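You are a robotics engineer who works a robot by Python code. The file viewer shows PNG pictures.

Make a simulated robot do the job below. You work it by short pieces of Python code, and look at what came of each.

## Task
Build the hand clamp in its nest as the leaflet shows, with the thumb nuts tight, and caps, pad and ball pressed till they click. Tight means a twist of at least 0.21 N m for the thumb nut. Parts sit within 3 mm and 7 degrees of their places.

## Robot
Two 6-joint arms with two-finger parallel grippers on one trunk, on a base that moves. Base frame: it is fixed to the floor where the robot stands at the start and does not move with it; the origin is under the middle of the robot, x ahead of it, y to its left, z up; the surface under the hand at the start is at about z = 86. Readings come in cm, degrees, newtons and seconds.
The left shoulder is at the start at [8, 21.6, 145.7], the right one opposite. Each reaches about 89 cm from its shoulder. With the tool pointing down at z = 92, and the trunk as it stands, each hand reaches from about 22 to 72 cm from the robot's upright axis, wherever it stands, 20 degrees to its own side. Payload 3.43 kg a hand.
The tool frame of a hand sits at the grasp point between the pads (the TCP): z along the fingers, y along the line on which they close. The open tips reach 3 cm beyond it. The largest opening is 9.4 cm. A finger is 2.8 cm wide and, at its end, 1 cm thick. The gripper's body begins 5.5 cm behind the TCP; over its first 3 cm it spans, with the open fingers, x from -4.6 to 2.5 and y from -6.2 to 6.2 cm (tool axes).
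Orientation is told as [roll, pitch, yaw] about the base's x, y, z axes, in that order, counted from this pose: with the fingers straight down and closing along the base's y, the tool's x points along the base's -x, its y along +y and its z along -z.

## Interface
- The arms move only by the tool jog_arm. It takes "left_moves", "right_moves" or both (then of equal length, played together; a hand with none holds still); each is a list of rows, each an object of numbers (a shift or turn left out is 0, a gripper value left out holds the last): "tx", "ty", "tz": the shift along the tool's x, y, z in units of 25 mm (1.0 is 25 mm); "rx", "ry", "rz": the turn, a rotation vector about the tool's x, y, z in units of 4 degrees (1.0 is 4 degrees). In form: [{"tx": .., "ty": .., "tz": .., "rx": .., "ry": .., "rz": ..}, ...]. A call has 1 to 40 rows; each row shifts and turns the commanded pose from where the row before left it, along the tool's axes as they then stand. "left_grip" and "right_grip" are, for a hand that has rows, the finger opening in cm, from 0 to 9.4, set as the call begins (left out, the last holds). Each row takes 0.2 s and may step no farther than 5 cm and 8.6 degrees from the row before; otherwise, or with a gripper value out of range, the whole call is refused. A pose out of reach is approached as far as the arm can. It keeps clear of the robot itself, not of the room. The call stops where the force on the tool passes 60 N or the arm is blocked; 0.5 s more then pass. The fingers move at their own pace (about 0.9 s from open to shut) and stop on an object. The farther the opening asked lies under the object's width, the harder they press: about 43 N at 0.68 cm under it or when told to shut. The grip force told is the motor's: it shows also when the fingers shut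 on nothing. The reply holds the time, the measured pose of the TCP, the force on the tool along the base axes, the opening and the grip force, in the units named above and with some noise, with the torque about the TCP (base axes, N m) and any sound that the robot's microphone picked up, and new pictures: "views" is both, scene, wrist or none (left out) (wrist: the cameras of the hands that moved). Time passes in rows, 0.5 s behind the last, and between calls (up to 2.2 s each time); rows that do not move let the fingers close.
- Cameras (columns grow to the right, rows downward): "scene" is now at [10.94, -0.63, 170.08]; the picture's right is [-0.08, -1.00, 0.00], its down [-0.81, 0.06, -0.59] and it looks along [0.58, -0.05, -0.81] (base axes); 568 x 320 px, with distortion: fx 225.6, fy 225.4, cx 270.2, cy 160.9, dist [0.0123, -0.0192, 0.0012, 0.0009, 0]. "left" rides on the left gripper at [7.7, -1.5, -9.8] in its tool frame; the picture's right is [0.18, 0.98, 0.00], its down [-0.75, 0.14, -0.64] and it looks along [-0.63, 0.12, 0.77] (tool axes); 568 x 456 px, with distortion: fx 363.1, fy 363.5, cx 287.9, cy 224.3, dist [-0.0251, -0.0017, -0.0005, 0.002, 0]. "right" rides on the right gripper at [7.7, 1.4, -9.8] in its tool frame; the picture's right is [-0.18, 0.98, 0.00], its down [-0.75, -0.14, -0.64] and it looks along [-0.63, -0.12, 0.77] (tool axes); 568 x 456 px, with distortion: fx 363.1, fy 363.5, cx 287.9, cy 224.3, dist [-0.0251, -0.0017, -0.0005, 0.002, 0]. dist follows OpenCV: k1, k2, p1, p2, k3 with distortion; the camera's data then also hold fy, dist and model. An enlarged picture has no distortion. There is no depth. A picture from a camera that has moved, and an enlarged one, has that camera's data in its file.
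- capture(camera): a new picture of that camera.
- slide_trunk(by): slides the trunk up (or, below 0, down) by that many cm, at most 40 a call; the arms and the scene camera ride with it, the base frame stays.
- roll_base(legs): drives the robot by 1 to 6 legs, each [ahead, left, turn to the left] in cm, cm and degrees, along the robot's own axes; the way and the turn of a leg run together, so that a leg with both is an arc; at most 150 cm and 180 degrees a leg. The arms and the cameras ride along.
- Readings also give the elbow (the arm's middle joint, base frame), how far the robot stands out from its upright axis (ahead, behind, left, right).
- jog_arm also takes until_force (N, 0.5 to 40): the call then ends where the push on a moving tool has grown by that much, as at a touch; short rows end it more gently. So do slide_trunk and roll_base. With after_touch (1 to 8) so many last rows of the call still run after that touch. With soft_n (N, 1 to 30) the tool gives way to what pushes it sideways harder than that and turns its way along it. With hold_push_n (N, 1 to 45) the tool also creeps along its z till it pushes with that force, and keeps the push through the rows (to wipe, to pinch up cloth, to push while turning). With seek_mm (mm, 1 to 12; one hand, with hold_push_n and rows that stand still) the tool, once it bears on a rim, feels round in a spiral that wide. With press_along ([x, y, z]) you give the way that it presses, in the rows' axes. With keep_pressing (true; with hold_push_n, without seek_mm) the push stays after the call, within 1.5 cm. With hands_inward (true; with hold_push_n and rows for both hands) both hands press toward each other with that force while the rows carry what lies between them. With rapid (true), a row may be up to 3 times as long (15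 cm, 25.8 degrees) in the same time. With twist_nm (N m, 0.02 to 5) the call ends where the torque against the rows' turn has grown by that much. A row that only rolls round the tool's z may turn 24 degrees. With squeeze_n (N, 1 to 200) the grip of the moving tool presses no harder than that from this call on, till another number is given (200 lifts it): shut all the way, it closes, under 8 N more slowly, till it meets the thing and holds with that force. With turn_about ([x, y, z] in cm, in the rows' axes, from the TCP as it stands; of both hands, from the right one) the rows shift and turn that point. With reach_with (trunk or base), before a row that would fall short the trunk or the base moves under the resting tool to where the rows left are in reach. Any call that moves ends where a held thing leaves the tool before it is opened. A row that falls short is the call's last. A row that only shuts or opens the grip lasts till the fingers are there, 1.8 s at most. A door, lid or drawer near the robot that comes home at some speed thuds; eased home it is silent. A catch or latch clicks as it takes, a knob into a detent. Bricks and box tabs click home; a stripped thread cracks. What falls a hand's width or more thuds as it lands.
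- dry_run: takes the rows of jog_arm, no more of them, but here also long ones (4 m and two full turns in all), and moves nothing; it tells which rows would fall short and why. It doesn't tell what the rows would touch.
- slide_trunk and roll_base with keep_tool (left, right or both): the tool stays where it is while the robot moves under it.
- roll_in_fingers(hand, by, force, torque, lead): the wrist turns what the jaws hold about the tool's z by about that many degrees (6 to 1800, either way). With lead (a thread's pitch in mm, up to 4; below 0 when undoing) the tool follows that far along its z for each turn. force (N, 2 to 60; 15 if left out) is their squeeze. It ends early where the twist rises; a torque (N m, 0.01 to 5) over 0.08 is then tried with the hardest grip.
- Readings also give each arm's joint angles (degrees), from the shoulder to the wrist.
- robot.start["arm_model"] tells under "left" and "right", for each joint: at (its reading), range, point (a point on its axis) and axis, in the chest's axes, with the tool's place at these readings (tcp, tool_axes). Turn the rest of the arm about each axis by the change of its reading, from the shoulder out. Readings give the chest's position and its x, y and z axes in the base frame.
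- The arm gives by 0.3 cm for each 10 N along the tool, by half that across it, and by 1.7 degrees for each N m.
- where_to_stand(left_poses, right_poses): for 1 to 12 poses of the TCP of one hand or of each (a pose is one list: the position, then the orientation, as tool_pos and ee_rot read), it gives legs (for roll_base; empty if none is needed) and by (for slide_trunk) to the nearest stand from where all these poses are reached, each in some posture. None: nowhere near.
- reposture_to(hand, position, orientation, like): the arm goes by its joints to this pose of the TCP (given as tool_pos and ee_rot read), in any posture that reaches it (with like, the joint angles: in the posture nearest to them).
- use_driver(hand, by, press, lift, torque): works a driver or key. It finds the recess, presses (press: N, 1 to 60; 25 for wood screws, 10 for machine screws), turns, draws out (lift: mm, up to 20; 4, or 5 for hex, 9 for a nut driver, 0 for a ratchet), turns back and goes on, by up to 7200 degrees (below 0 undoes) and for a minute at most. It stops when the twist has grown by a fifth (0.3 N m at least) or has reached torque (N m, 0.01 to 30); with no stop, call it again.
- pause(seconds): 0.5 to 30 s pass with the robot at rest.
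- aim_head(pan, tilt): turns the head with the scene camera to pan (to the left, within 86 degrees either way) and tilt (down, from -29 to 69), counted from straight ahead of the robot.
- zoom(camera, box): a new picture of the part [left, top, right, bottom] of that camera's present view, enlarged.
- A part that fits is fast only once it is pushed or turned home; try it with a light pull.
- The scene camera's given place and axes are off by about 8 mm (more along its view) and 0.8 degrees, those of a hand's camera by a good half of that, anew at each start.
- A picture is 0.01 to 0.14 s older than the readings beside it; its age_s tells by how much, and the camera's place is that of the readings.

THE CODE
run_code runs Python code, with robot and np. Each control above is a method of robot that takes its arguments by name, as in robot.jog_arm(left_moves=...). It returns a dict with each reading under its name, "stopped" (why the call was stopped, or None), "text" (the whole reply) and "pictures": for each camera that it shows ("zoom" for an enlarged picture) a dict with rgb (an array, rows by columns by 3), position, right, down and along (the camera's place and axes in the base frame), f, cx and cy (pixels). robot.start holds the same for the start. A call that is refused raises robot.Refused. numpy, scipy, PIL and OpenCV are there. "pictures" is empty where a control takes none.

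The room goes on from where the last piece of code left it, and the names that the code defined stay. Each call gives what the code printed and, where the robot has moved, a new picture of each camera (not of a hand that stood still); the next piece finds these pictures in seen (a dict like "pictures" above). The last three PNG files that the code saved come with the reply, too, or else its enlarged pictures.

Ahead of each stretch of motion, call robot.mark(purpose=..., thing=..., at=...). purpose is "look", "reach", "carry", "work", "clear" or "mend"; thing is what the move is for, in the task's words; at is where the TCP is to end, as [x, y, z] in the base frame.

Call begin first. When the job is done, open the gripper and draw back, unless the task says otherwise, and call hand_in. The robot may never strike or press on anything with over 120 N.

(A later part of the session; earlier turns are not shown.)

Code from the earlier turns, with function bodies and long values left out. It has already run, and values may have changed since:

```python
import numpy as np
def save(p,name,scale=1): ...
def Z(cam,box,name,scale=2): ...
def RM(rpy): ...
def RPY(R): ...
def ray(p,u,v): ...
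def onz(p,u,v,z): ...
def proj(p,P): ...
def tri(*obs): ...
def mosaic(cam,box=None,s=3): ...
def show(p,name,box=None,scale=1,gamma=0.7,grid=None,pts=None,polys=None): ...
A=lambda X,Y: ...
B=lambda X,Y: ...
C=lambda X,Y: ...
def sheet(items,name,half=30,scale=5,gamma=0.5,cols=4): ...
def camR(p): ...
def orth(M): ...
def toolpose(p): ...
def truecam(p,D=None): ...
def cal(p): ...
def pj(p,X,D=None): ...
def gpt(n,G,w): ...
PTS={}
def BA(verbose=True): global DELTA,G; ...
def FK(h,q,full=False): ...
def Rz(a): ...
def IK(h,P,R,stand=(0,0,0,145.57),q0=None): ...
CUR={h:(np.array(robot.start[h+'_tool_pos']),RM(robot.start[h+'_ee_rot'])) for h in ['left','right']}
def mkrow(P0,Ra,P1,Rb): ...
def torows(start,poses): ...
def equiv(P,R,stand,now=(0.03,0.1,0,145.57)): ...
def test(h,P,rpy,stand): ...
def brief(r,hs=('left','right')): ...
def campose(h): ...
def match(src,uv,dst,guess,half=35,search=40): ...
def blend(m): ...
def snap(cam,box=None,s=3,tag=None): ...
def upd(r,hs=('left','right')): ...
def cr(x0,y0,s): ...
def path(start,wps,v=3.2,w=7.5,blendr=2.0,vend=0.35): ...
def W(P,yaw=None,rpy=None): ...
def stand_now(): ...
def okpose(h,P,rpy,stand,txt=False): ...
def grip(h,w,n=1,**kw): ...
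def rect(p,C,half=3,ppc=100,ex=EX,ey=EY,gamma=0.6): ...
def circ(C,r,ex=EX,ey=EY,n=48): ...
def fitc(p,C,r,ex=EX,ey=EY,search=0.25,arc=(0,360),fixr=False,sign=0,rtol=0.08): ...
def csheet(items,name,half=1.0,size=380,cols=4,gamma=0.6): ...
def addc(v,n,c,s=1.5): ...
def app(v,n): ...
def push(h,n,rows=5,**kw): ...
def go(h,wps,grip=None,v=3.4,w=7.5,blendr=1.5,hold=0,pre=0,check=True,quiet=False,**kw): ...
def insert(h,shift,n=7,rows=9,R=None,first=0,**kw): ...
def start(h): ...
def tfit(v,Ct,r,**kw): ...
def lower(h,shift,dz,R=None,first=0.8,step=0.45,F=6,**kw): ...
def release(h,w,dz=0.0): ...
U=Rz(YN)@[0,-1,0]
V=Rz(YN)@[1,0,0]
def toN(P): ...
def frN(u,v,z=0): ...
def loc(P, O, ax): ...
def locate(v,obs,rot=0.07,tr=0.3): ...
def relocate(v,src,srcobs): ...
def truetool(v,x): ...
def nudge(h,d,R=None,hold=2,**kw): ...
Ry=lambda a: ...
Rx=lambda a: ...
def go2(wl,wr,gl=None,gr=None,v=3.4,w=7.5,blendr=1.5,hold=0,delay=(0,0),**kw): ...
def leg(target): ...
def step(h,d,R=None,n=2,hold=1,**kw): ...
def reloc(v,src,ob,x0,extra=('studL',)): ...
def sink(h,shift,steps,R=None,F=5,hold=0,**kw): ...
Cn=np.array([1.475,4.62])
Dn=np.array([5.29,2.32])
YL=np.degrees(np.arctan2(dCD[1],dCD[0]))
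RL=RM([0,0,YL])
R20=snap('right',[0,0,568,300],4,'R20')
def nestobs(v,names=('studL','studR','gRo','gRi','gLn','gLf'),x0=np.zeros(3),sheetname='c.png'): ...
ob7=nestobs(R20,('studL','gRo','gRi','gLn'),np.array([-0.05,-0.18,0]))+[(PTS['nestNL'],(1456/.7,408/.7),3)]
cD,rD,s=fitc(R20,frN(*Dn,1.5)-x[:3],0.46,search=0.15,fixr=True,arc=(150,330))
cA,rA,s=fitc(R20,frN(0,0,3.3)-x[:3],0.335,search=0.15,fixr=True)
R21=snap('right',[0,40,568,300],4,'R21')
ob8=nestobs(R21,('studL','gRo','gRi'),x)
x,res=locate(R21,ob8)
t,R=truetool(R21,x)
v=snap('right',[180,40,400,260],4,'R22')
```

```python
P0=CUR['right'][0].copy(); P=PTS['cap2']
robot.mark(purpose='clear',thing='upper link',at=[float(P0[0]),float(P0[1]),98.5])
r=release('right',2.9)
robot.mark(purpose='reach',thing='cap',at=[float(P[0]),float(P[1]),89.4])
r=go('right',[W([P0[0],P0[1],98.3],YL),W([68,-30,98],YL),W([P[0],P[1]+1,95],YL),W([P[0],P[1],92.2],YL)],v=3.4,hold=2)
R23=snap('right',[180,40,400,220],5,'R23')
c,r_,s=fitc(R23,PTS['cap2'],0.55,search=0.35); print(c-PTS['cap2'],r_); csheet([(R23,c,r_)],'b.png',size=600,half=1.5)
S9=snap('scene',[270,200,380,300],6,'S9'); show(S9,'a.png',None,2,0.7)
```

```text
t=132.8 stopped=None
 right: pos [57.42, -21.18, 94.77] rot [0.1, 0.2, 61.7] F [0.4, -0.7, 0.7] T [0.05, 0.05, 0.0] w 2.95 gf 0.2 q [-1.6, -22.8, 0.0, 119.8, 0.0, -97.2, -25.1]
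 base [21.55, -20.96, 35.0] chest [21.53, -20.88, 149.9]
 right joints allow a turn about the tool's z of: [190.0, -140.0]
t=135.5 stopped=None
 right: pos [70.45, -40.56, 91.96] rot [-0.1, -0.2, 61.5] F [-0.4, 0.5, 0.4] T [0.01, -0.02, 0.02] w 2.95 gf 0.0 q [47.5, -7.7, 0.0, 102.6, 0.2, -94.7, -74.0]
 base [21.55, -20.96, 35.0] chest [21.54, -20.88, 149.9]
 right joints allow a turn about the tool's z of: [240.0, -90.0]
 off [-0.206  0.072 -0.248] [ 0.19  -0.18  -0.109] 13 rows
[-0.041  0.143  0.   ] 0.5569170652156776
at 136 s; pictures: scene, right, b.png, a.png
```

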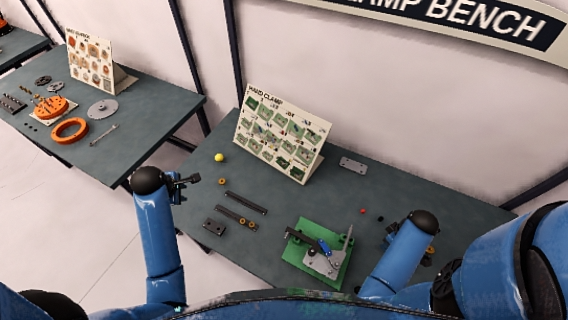

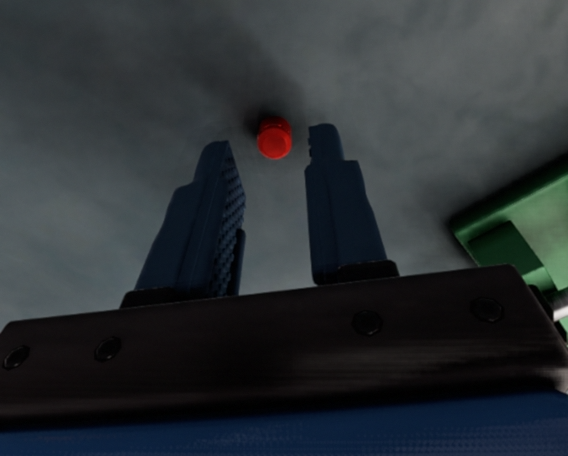

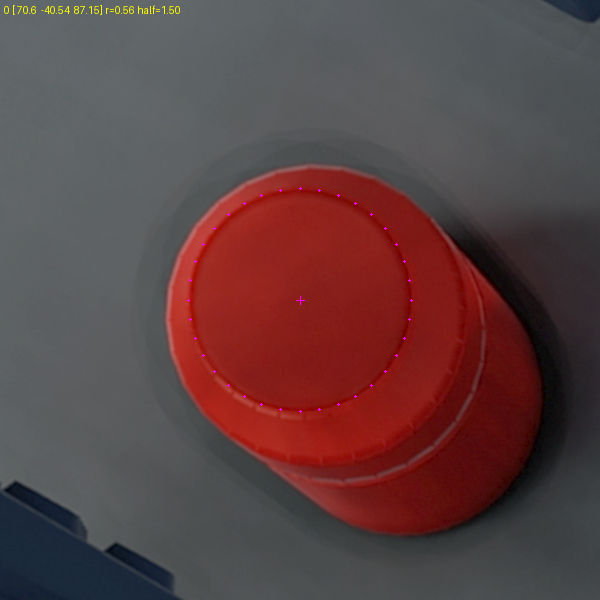

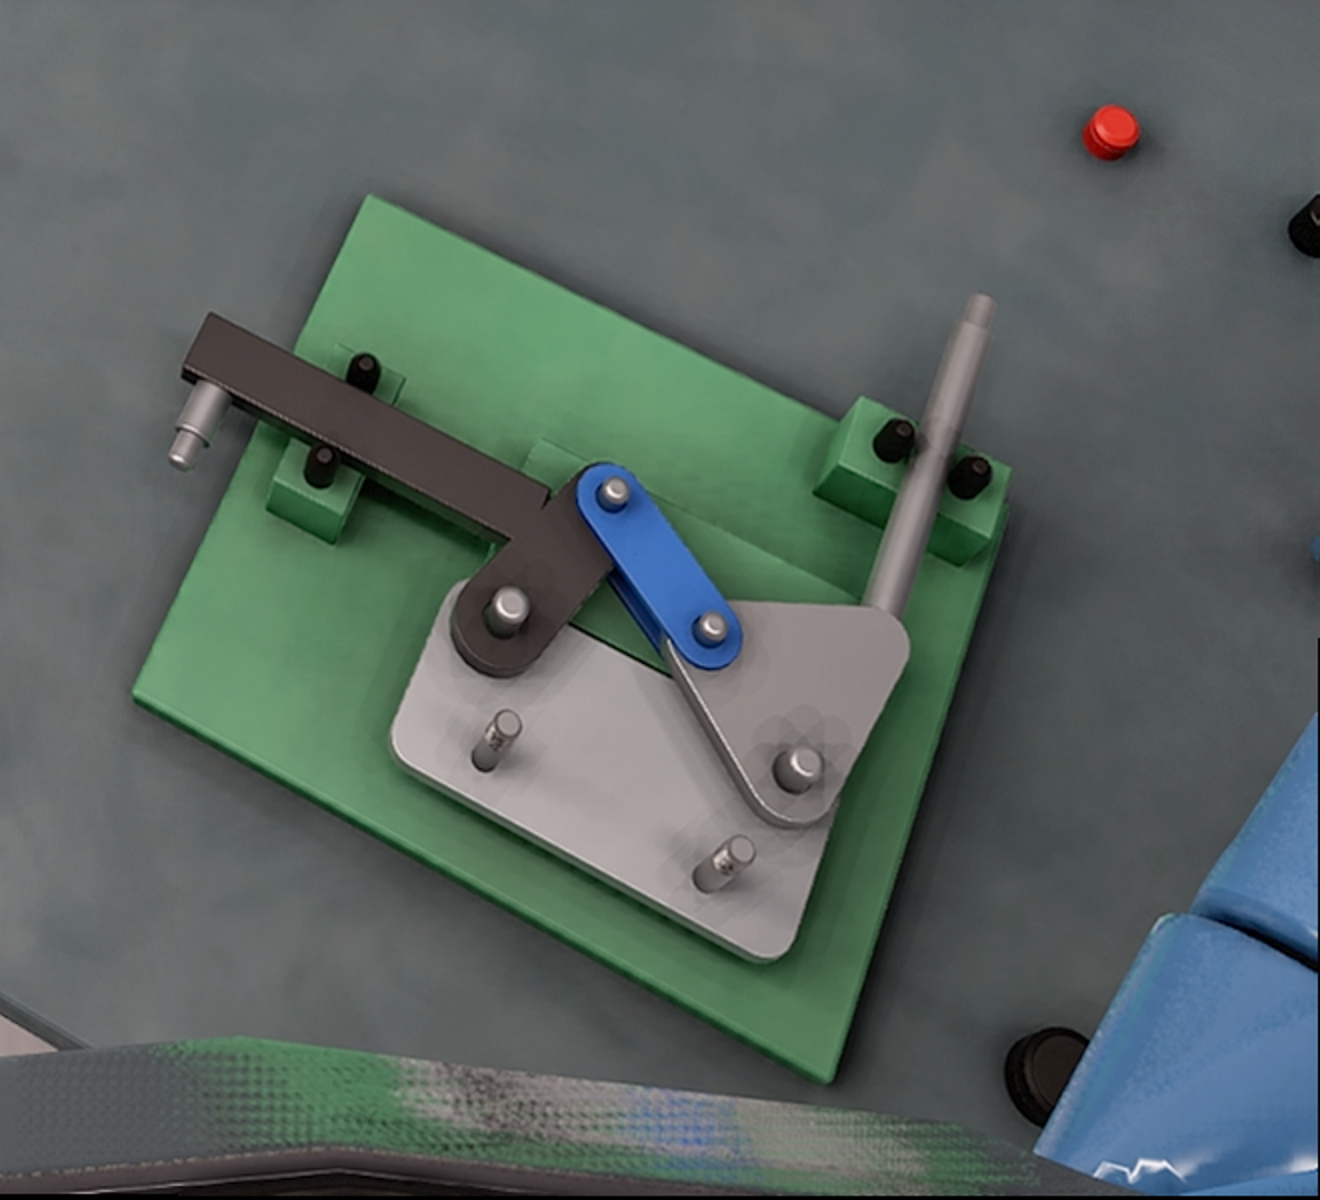

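```python
c=onz(cal(R23),*pj(R23,c),87.3); P=CUR['right'][0]; d=c-P; print(d)
r=step('right',[0.6*d[0],0.6*d[1],89.3-P[2]],R=RL,n=3,hold=0)
r=grip('right',0,squeeze_n=200)
v=snap('right',[200,100,340,220],6,'R24'); zt=CUR['right'][0][2]-87.3
a1,r1_,i1=tfit(v,[0,0,zt],0.555,search=0.3); print(a1,r1_)
tt,RR=toolpose(v)
show(v,'a.png',None,1.5,0.6,polys=[pj(v,tt+circ(a1+[0,0,d],0.75)@RR.T) for d in (0.2,1.2,1.4)])
```

```text
[ 0.111  0.013 -4.652]
t=136.5 stopped=None
 right: pos [70.75, -40.59, 89.62] rot [0.0, -0.3, 61.4] F [0.4, -0.6, 0.1] T [0.02, 0.0, -0.02] w 2.95 gf 0.0 q [47.6, -7.2, 0.0, 97.8, 0.2, -90.5, -74.1]
 base [21.55, -20.97, 35.0] chest [21.58, -20.89, 149.9]
 right joints allow a turn about the tool's z of: [240.0, -90.0]
 moved [ 0.23  -0.032 -2.379]
t=137.3 stopped=None
 right: pos [70.68, -40.84, 89.67] rot [-0.1, -0.3, 61.4] F [0.3, -0.4, 0.5] T [0.0, -0.01, 0.01] w 1.35 gf 42.8 q [47.7, -7.3, 0.0, 97.9, 0.2, -90.4, -74.2]
 base [21.55, -20.96, 35.0] chest [21.56, -20.88, 149.9]
 right joints allow a turn about the tool's z of: [240.0, -90.0]
[-0.197 -0.023  2.326] 0.5522977844898762
at 137 s; pictures: scene, right, a.png
```

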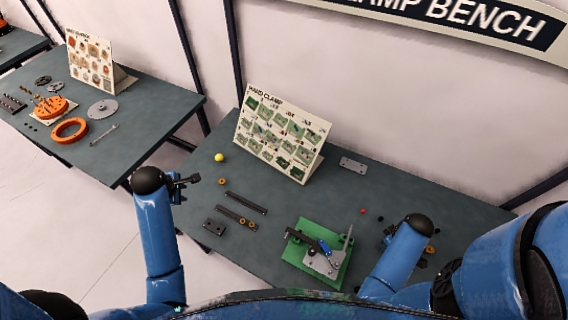

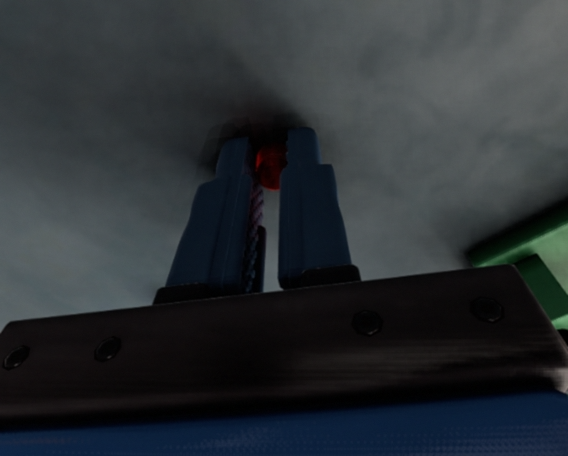

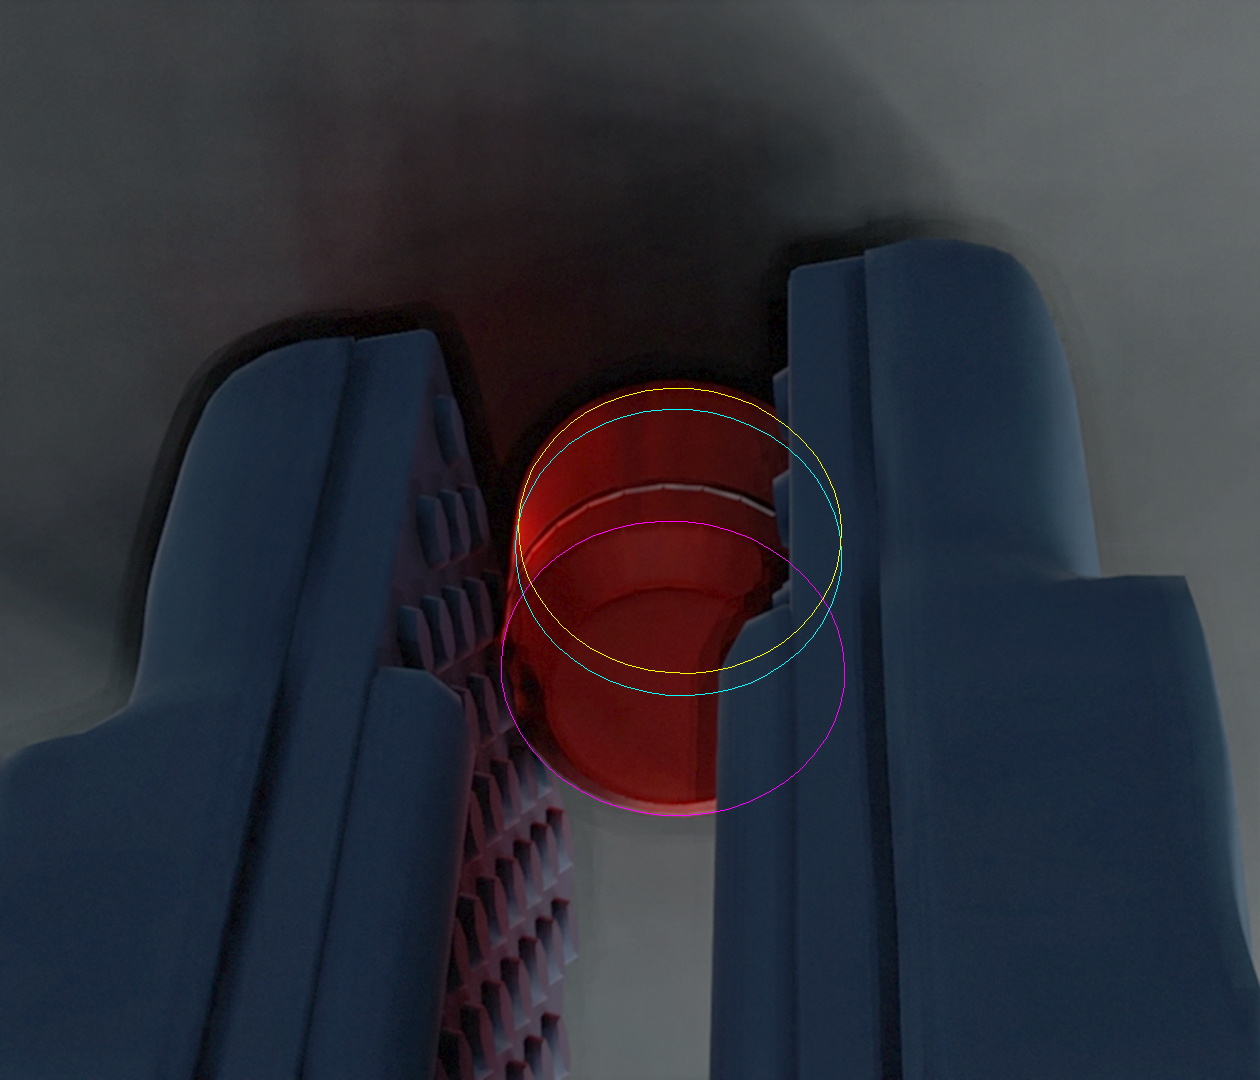

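```python
capT=np.array([-0.10,0,3.65]); Cn=np.array([1.46,4.57]); Dn=np.array([5.27,2.24])
T0=frN(*Cn)-RL@[capT[0],0,0]; P0=CUR['right'][0].copy()
robot.mark(purpose='carry',thing='cap',at=[float(T0[0]),float(T0[1]),95.6])
r=go('right',[W(P0+[0,0,4],YL),W([69,-32,99],YL),W([T0[0]+1,T0[1]-1,99.3],YL),W([T0[0],T0[1],98.1],YL)],v=3.4,hold=2)
R25=snap('right',[0,0,568,300],4,'R25'); show(R25,'a.png',None,0.7,0.6,grid=100,pts=[pj(R25,PTS[n]) for n in ('studL','studR','blkFL','blkFR','nestNL','nestFL','gLn','gLf','gRi','gRo')]+[pj(R25,frN(0,0,3.3)),pj(R25,frN(*Cn,2.9)),pj(R25,frN(*Dn,2.9))])
ob=nestobs(R25,('studL','gRo','gRi')); x,res=locate(R25,ob); print(x,res); t,R=truetool(R25,x)
cD,rD,s=fitc(R25,frN(*Dn,2.9)-x[:3],0.2,search=0.15,fixr=True); cC,rC,s=fitc(R25,frN(*Cn,1.8)-x[:3],0.45,search=0.15,fixr=True,arc=(150,330))
a1,r1_,i1=tfit(R25,[-0.1,0,2.17],0.545,search=0.2); print(a1,r1_)
csheet([(R25,cD,rD),(R25,cC,rC),i1],'b.png'); print('D',toN(cD+x[:3]),'C',toN(cC+x[:3]),'cap',toN(t+R@capT))
```

```text
t=140.2 stopped=None
 right: pos [58.62, -19.14, 97.96] rot [0.0, -0.3, 61.4] F [0.4, 0.1, -0.4] T [0.01, 0.01, -0.02] w 1.35 gf 43.5 q [-4.2, -19.2, 0.0, 123.0, 0.0, -103.6, -22.2]
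 base [21.55, -20.97, 35.0] chest [21.57, -20.89, 149.9]
 right joints allow a turn about the tool's z of: [190.0, -150.0]
 off [ 0.057  0.127 -0.152] [ 0.232 -0.11  -0.182] 14 rows
[-0.058 -0.031 -0.016 -0.    -0.019  0.065] [-0.053 -0.504  0.085  0.694  0.035  0.37 ]
[-0.102 -0.     2.17 ] 0.5434058046792509
D [5.286 2.282 2.9  ] C [1.448 4.629 1.8  ] cap [1.35  4.583 4.175]
at 140 s; pictures: scene, right, a.png, c.png, b.png
```

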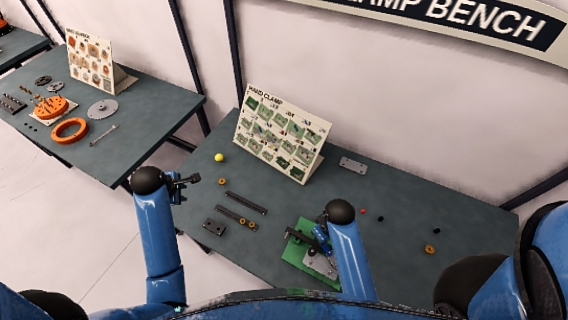

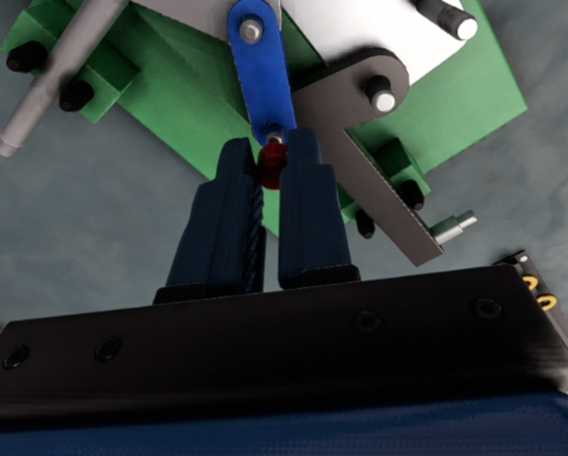

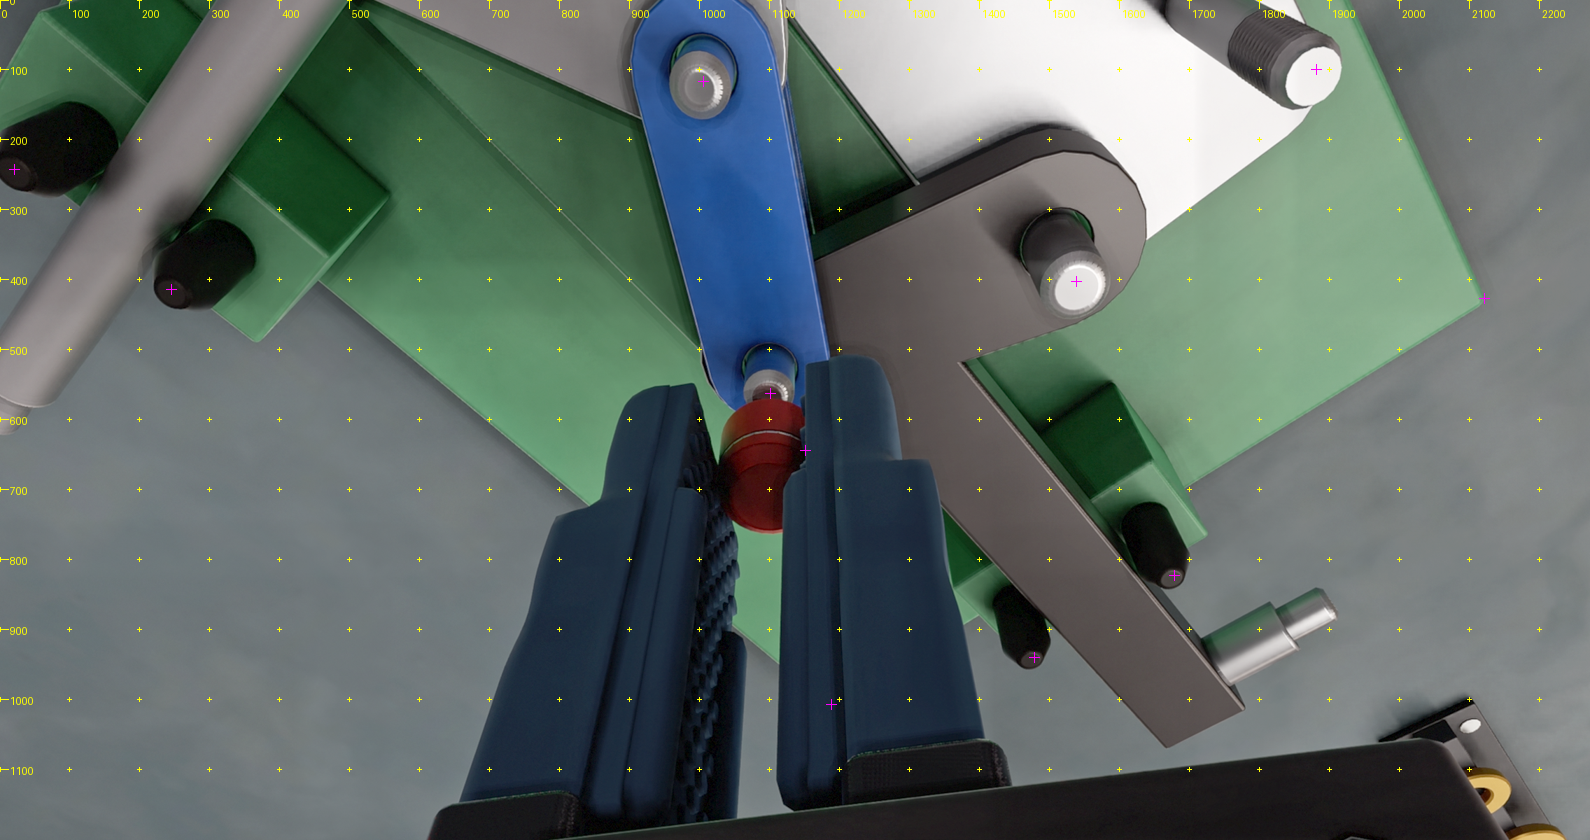

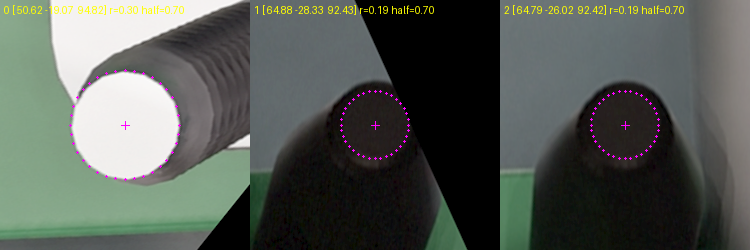

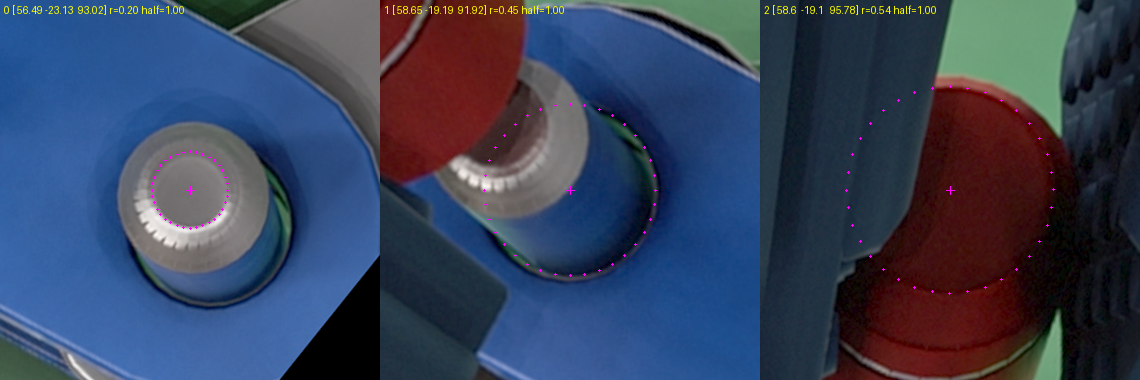

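```python
Cn=np.array([1.46,4.60]); Dn=np.array([5.286,2.282])
r=step('right',[0.01,-0.04,-1.0],R=RL,n=2,hold=1)
R26=snap('right',[0,0,568,260],4,'R26')
ob=nestobs(R26,('studL','gRi','gLn'),x); x,res=locate(R26,ob); print(x,res); t,R=truetool(R26,x); print('cap',toN(t+R@capT),Cn)
```

```text
t=140.9 stopped=None
 right: pos [58.53, -19.35, 97.17] rot [0.2, 0.3, 61.4] F [0.1, -0.2, -0.3] T [0.01, -0.03, -0.02] w 1.35 gf 43.8 q [-3.9, -19.1, 0.0, 121.5, 0.1, -102.7, -22.5]
 base [21.55, -20.96, 35.0] chest [21.57, -20.88, 149.9]
 right joints allow a turn about the tool's z of: [190.0, -150.0]
 moved [-0.027 -0.107 -0.822]
[-0.017 -0.021  0.039  0.022 -0.004  0.03 ] [-0.365 -0.318  0.182  0.13   0.8    0.734]
cap [1.467 4.561 3.408] [1.46 4.6 ]
at 141 s; pictures: scene, right, c.png
```

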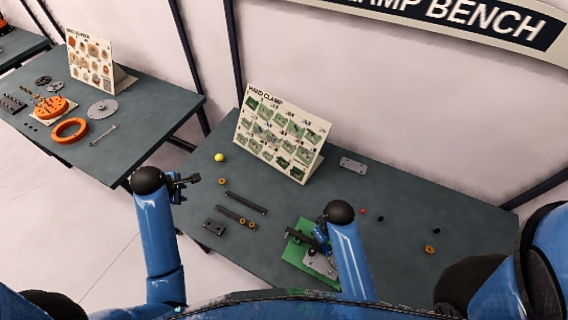

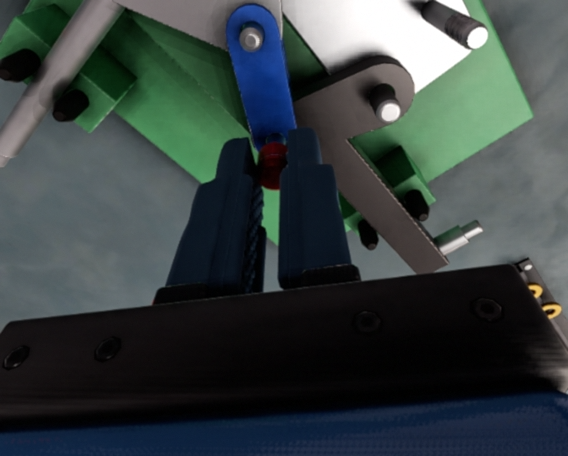

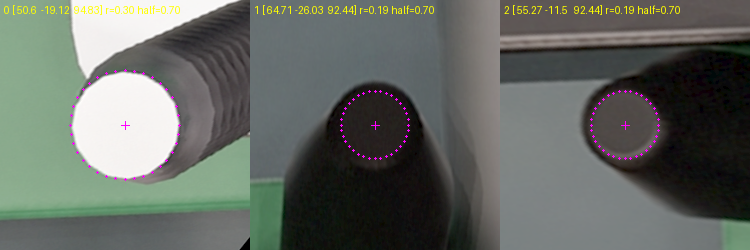

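```python
robot.mark(purpose='work',thing='cap',at=[58.55,-19.33,95.5])
r=sink('right',[0.03,0],[0.2]*12,F=28)
R27=snap('right',[0,0,568,260],4,'R27')
ob=nestobs(R27,('studL','gRi','gLn'),x); x,res=locate(R27,ob); print(x,res); t,R=truetool(R27,x); print('cap',toN(t+R@capT),Cn)
a1,r1_,i1=tfit(R27,[-0.1,0,2.17],0.545,search=0.3); print(a1,r1_)
show(R27,'a.png',[800,300,1400,900],1.8,0.6)
```

```text
t=143.7 stopped=None
 right: pos [58.63, -19.27, 95.94] rot [-0.3, -0.1, 61.4] F [-0.7, -3.0, 26.7] T [-0.14, -0.03, -0.05] w 1.37 gf 43.2 q [-4.0, -19.3, 0.0, 119.0, -0.2, -99.5, -22.4]
 base [21.55, -20.97, 35.0] chest [21.17, -21.04, 149.92]
 right joints allow a turn about the tool's z of: [190.0, -150.0] | heard: snap
 now [ 58.573 -19.278  95.841] moved [ 0.053  0.026 -1.286]
[-0.078 -0.055 -0.074  0.033 -0.002  0.026] [-0.377 -0.353  0.253 -0.043  0.805  1.058]
cap [1.471 4.597 2.011] [1.46 4.6 ]
[-0.127 -0.008  2.17 ] 0.5424560492886423
at 144 s; pictures: scene, right, c.png, a.png
```

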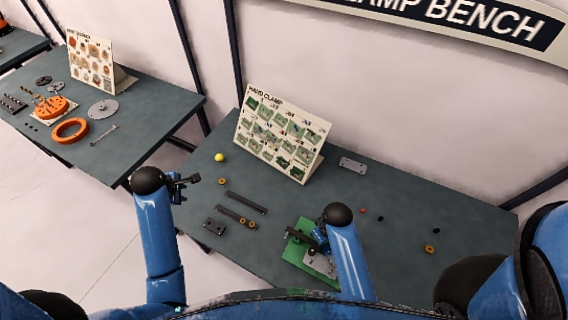

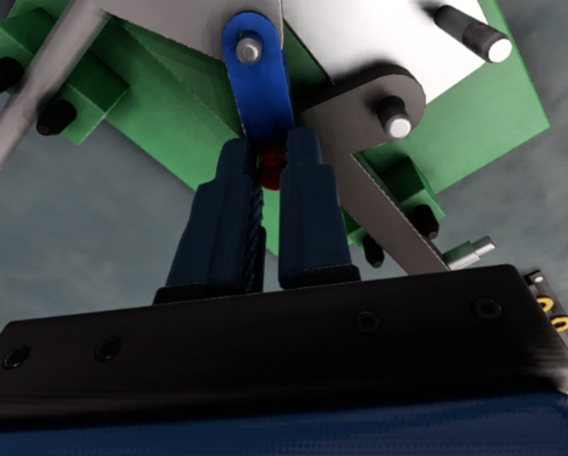

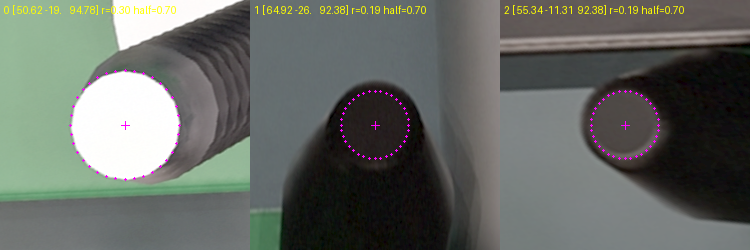

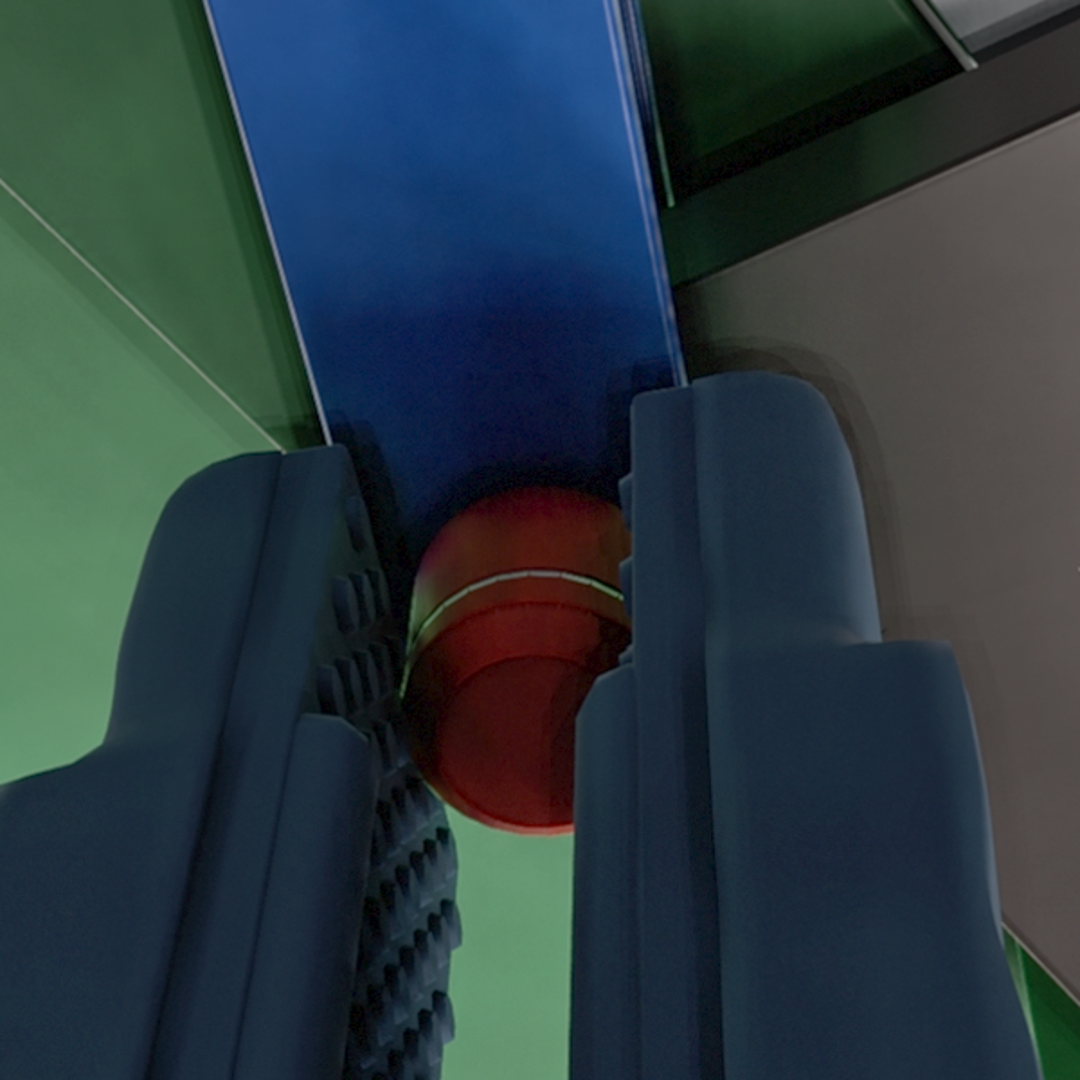

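```python
r=step('right',[0,0,1.12],n=3,hold=2)
v=snap('right',[200,75,350,225],4,'R28'); a1,r1_,i1=tfit(v,[-0.1,0,2.17],0.545,search=0.3); print(a1,r1_); show(v,'a.png',None,1.8,0.6)
```

```text
t=144.8 stopped=None
 right: pos [58.67, -19.28, 95.98] rot [0.0, 0.1, 61.5] F [0.5, -1.1, -4.8] T [0.07, -0.07, -0.07] w 1.37 gf 43.0 q [-3.9, -19.5, 0.0, 119.4, 0.0, -99.9, -22.5]
 base [21.56, -20.96, 35.0] chest [21.53, -20.93, 149.74]
 right joints allow a turn about the tool's z of: [190.0, -150.0]
 moved [0.023 0.011 0.001]
[-0.147 -0.017  2.17 ] 0.5444255608380487
at 145 s; pictures: scene, a.png
```

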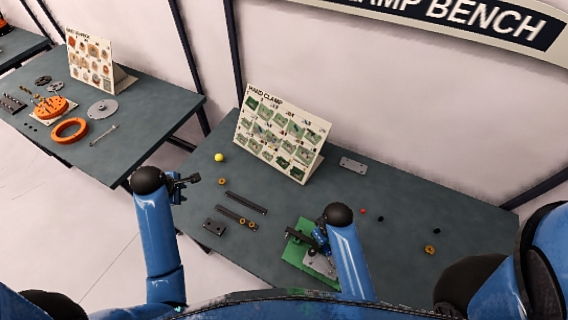

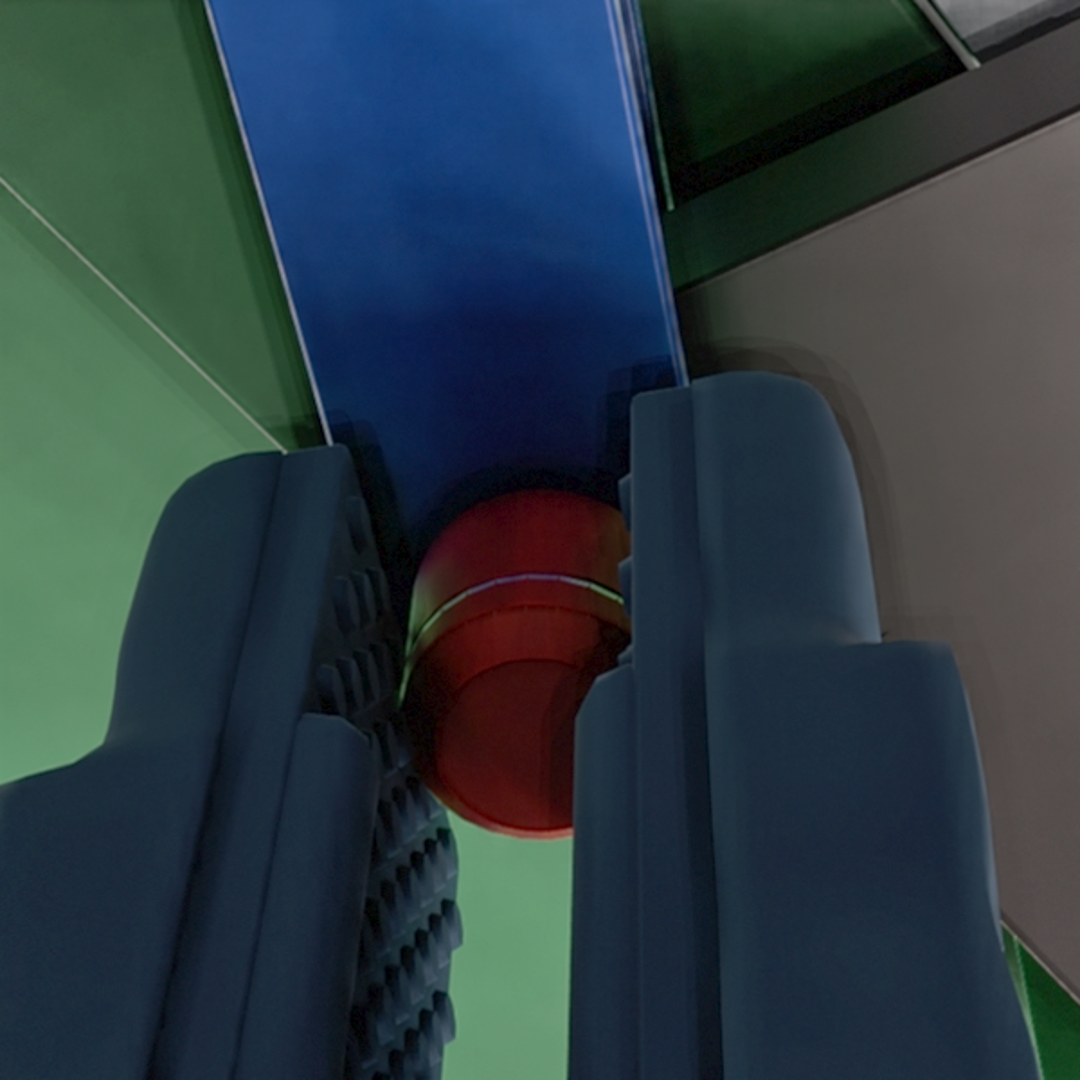

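```python
P0=CUR['right'][0].copy(); P=PTS['cap1']
robot.mark(purpose='clear',thing='cap',at=[float(P0[0]),float(P0[1]),98.5])
r=release('right',2.9)
robot.mark(purpose='reach',thing='cap',at=[float(P[0]),float(P[1]),89.5])
r=go('right',[W([P0[0],P0[1],98.3],YL),W([72,-23,97.8],YL),W([P[0]-0.5,P[1]+0.3,94.5],YL),W([P[0]-0.1,P[1]-0.1,92.0],YL)],v=3.4,hold=2)
R29=snap('right',[180,40,568,220],4,'R29')
c,r_,s=fitc(R29,[P[0]-0.15,P[1]-0.05,87.47],0.545,search=0.35); print(c,r_); csheet([(R29,c,r_)],'b.png',size=500,half=1.5)
```

```text
t=146.0 stopped=None
 right: pos [58.65, -19.32, 96.08] rot [0.0, 0.1, 61.5] F [-0.8, 0.2, -0.3] T [-0.01, 0.01, 0.02] w 2.86 gf 0.1 q [-4.0, -19.4, 0.0, 119.4, 0.0, -99.9, -22.4]
 base [21.55, -20.97, 35.0] chest [21.49, -20.92, 149.76]
 right joints allow a turn about the tool's z of: [190.0, -150.0]
t=148.7 stopped=None
 right: pos [80.18, -29.54, 91.87] rot [0.0, 0.1, 61.5] F [-0.2, -0.4, -0.1] T [-0.03, 0.02, 0.0] w 2.86 gf 0.1 q [28.6, 7.2, 0.0, 85.7, 0.0, -93.0, -55.0]
 base [21.55, -20.96, 35.0] chest [21.48, -20.93, 149.76]
 right joints allow a turn about the tool's z of: [220.0, -110.0]
 off [-0.221  0.028 -0.138] [ 0.01   0.012 -0.101] 13 rows
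[ 80.316 -29.402  87.47 ] 0.5465659177350239
at 149 s; pictures: scene, right, b.png
```

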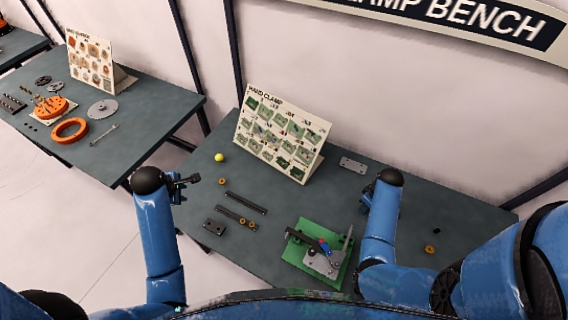

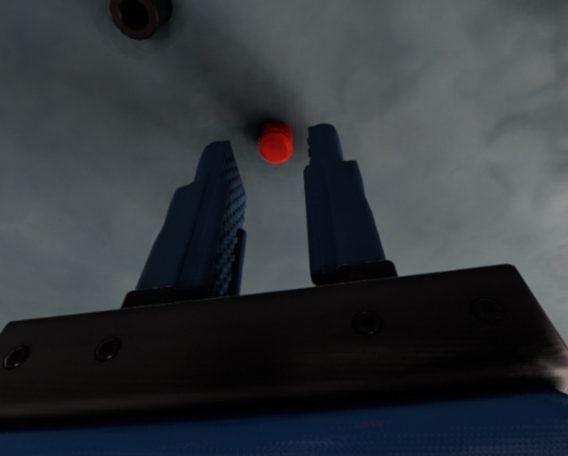

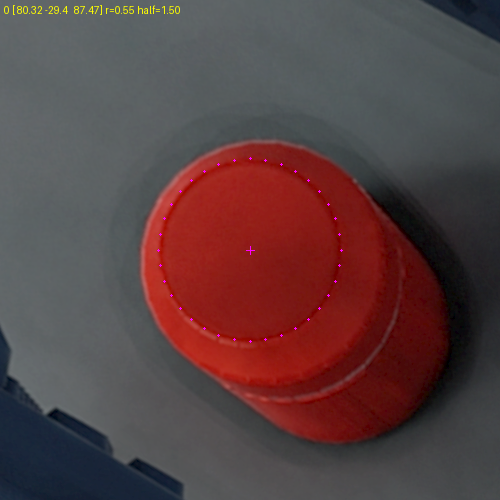

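```python
P=CUR['right'][0]; d=c-P; print(d)
r=step('right',[0.3*d[0],0.8*d[1],89.35-P[2]],R=RL,n=3,hold=0)
r=grip('right',0)
v=snap('right',[200,100,340,220],6,'R30'); zt=CUR['right'][0][2]-87.47
a1,r1_,i1=tfit(v,[0,0,zt],0.545,search=0.3); print(a1,r1_)
capT=np.array([a1[0],0,zt+1.48]); T0=frN(*Dn)-RL@[capT[0],0,0]; P0=CUR['right'][0].copy()
robot.mark(purpose='carry',thing='cap',at=[float(T0[0]),float(T0[1]),95.8])
r=go('right',[W(P0+[0,0,4],YL),W([72,-26,98.5],YL),W([T0[0]+1.5,T0[1]-0.2,99.3],YL),W([T0[0],T0[1],97.9],YL)],v=3.4,hold=2)
R31=snap('right',[0,0,568,300],4,'R31'); show(R31,'a.png',None,0.7,0.6)
ob=nestobs(R31,('studL','gRo','gRi','gLn')); x,res=locate(R31,ob); print(x,res); t,R=truetool(R31,x)
a1,r1_,i1=tfit(R31,a1,0.545,search=0.2); print(a1,r1_)
cD,rD,s=fitc(R31,frN(*Dn,1.8)-x[:3],0.45,search=0.15,fixr=True,arc=(150,330)); cC,rC,s=fitc(R31,frN(*Cn,3.5)-x[:3],0.545,search=0.2,fixr=True)
csheet([(R31,cD,rD),i1],'b.png'); print('D',toN(cD+x[:3]),'cap',toN(t+R@capT))
```

```text
[ 0.105  0.091 -4.392]
t=149.8 stopped=None
 right: pos [80.32, -29.28, 89.38] rot [0.0, 0.0, 61.9] F [-0.1, -0.7, 0.3] T [-0.01, -0.02, -0.02] w 2.86 gf 0.0 q [28.4, 7.9, 0.0, 80.4, 0.0, -88.3, -55.3]
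 base [21.55, -20.96, 35.0] chest [21.52, -20.92, 149.76]
 right joints allow a turn about the tool's z of: [220.0, -110.0]
 moved [ 0.116  0.129 -2.494]
t=150.5 stopped=None
 right: pos [80.33, -29.28, 89.36] rot [0.0, 0.0, 61.9] F [0.0, 0.1, -0.1] T [0.0, 0.01, -0.04] w 1.38 gf 42.8 q [28.4, 7.9, 0.0, 80.3, 0.0, -88.2, -55.3]
 base [21.55, -20.96, 35.0] chest [21.51, -20.92, 149.76]
 right joints allow a turn about the tool's z of: [220.0, -110.0]
[-0.024  0.007  1.874] 0.5471575971707413
t=153.4 stopped=None
 right: pos [56.65, -23.32, 97.99] rot [0.0, 0.0, 61.9] F [-0.2, 0.6, 0.7] T [0.03, 0.0, -0.01] w 1.38 gf 43.3 q [1.2, -25.9, 0.0, 127.5, 0.0, -101.6, -28.1]
 base [21.55, -20.97, 35.0] chest [21.51, -20.92, 149.76]
 right joints allow a turn about the tool's z of: [200.0, -140.0]
 off [ 0.089 -0.097  0.082] [ 0.036 -0.017  0.398] 14 rows
[-0.037  0.044 -0.051  0.02   0.002  0.002] [-0.217 -0.22   0.238 -0.041 -0.09  -0.175  0.379  0.812]
[-0.024  0.005  1.874] 0.5448309512547596
D [5.219 2.387 1.8  ] cap [5.338 2.332 4.47 ]
at 153 s; pictures: scene, right, a.png, c.png, b.png
```

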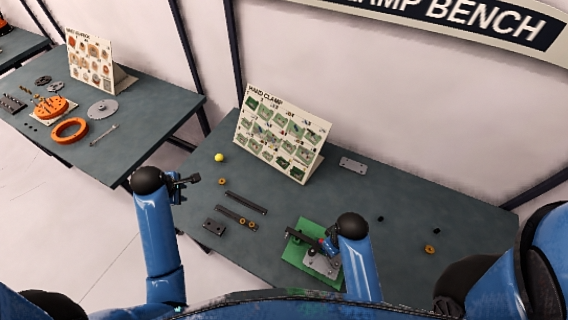

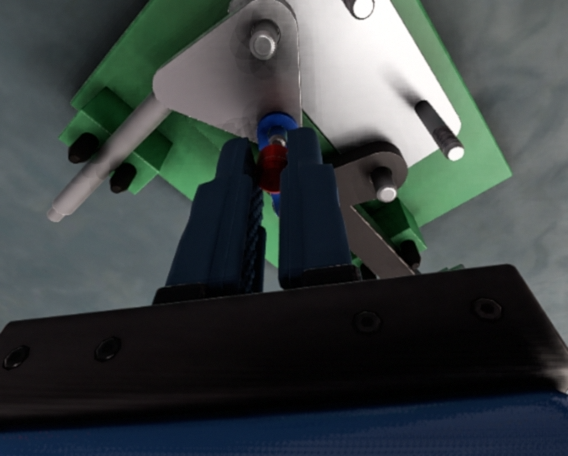

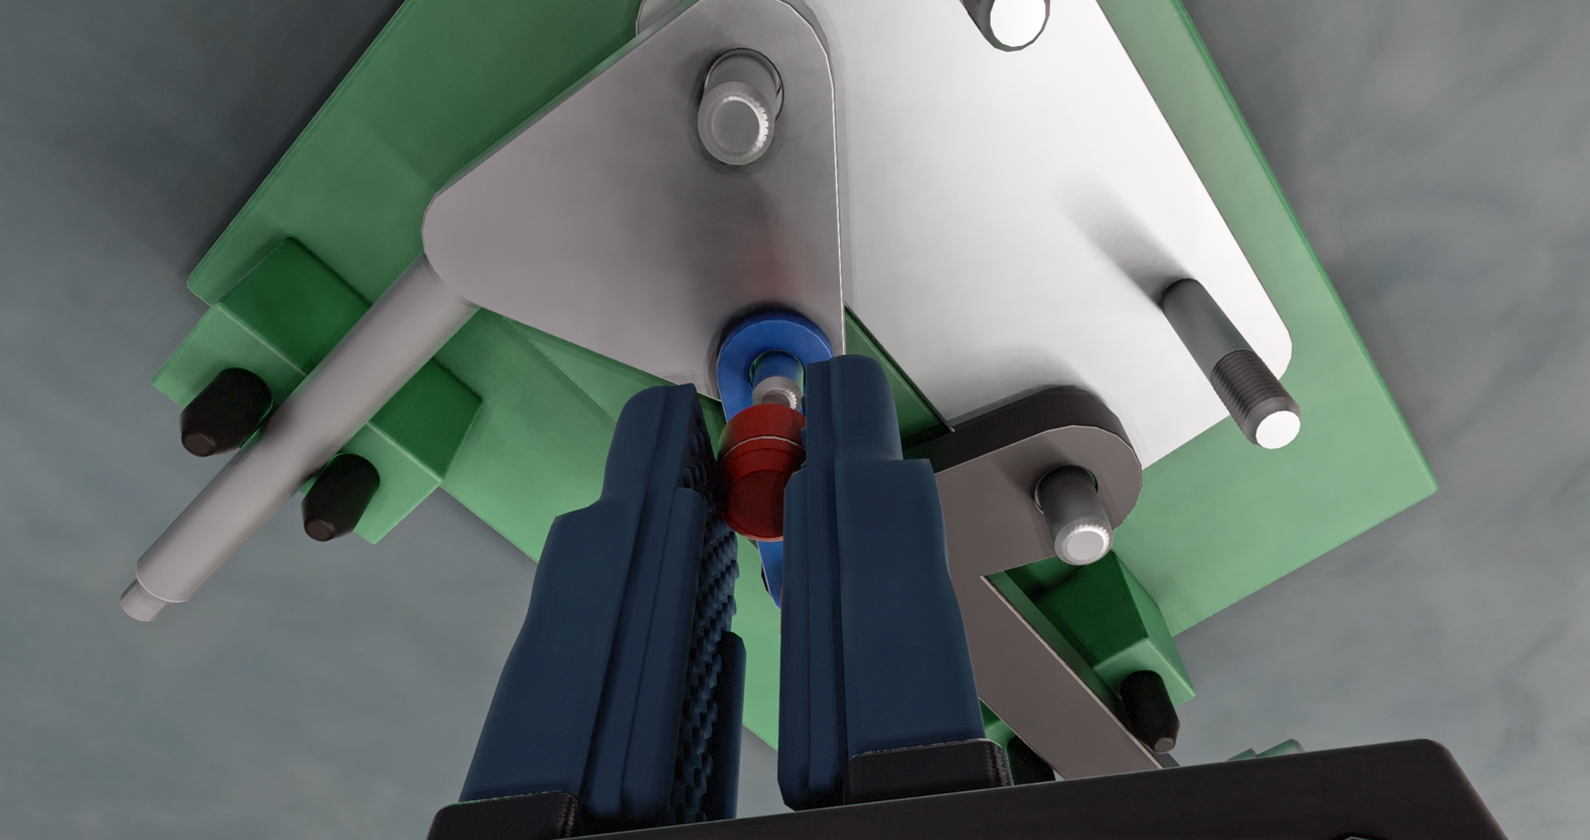

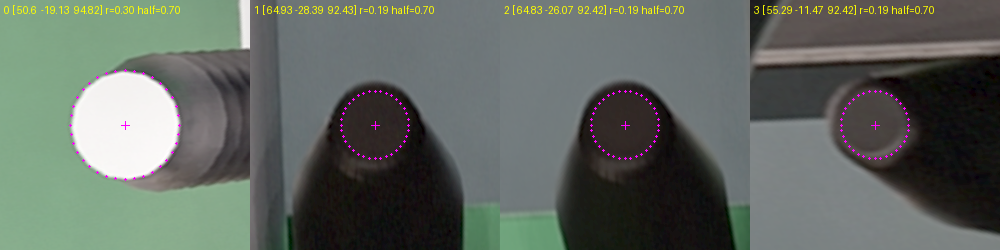

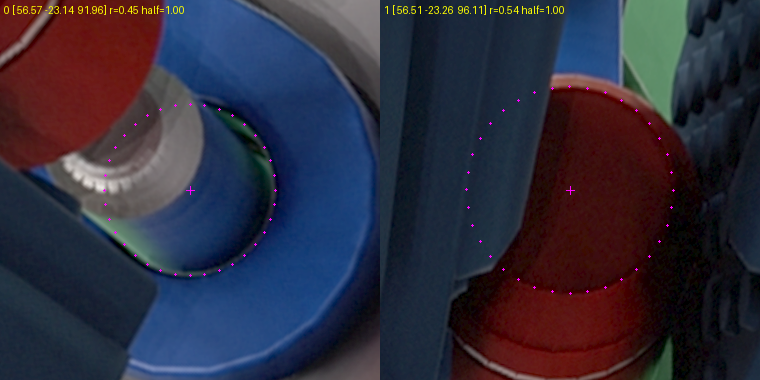

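```python
cD,rD,s=fitc(R31,frN(5.24,2.35,2.62)-x[:3],0.4,search=0.12,fixr=True,arc=(150,330)); Dt=toN(cD+x[:3]); print('D',Dt)
r=step('right',[0.03,0.05,-1.25],R=RL,n=2,hold=1)
R32=snap('right',[0,0,568,280],4,'R32')
ob=nestobs(R32,('studL','gRo','gRi'),x); x,res=locate(R32,ob); print(x,res); t,R=truetool(R32,x); cp=toN(t+R@capT); print('cap',cp)
e=(np.array([5.24,2.35])-cp[:2]); sh=e[0]*U+e[1]*V
assert np.linalg.norm(e)<0.25
robot.mark(purpose='work',thing='cap',at=[56.5,-23.2,95.5])
r=sink('right',0.8*sh[:2],[0.2]*int(round((cp[2]-2.0+0.95)/0.2)),F=28)
R33=snap('right',[0,0,568,280],4,'R33')
ob=nestobs(R33,('studL','gRo','gRi'),x); x,res=locate(R33,ob); t,R=truetool(R33,x); print('cap',toN(t+R@capT))
a2,r1_,i1=tfit(R33,a1,0.545,search=0.3); print(a2,r1_)
show(R33,'a.png',[800,300,1400,900],1.8,0.6)
```

```text
D [5.181 2.385 2.62 ]
t=154.2 stopped=None
 right: pos [56.47, -23.25, 96.69] rot [0.0, 0.1, 61.4] F [0.0, -0.6, -0.6] T [0.03, -0.01, 0.02] w 1.38 gf 42.9 q [1.2, -26.0, 0.0, 125.2, 0.0, -99.3, -27.6]
 base [21.55, -20.96, 35.0] chest [21.5, -20.92, 149.76]
 right joints allow a turn about the tool's z of: [200.0, -140.0]
 moved [-0.038  0.037 -1.322]
[ 0.029  0.019  0.01  -0.002 -0.008  0.013] [ 0.    -0.149  0.145  0.216 -0.159  0.103]
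cap [5.33  2.354 3.209]
t=156.7 stopped=None
 right: pos [56.55, -22.99, 95.36] rot [-0.4, -0.2, 61.3] F [-0.8, -3.8, 24.4] T [-0.15, 0.09, 0.02] w 1.39 gf 43.3 q [0.7, -25.8, 0.0, 122.6, -0.2, -96.5, -27.0]
 base [21.55, -20.97, 35.0] chest [21.24, -21.09, 149.98]
 right joints allow a turn about the tool's z of: [200.0, -140.0] | heard: snap
 now [ 56.46  -23.017  95.338] moved [-0.008  0.228 -1.322]
cap [5.217 2.358 1.914]
[-0.106 -0.026  1.874] 0.5505402118518483
at 157 s; pictures: scene, right, c.png, a.png
```

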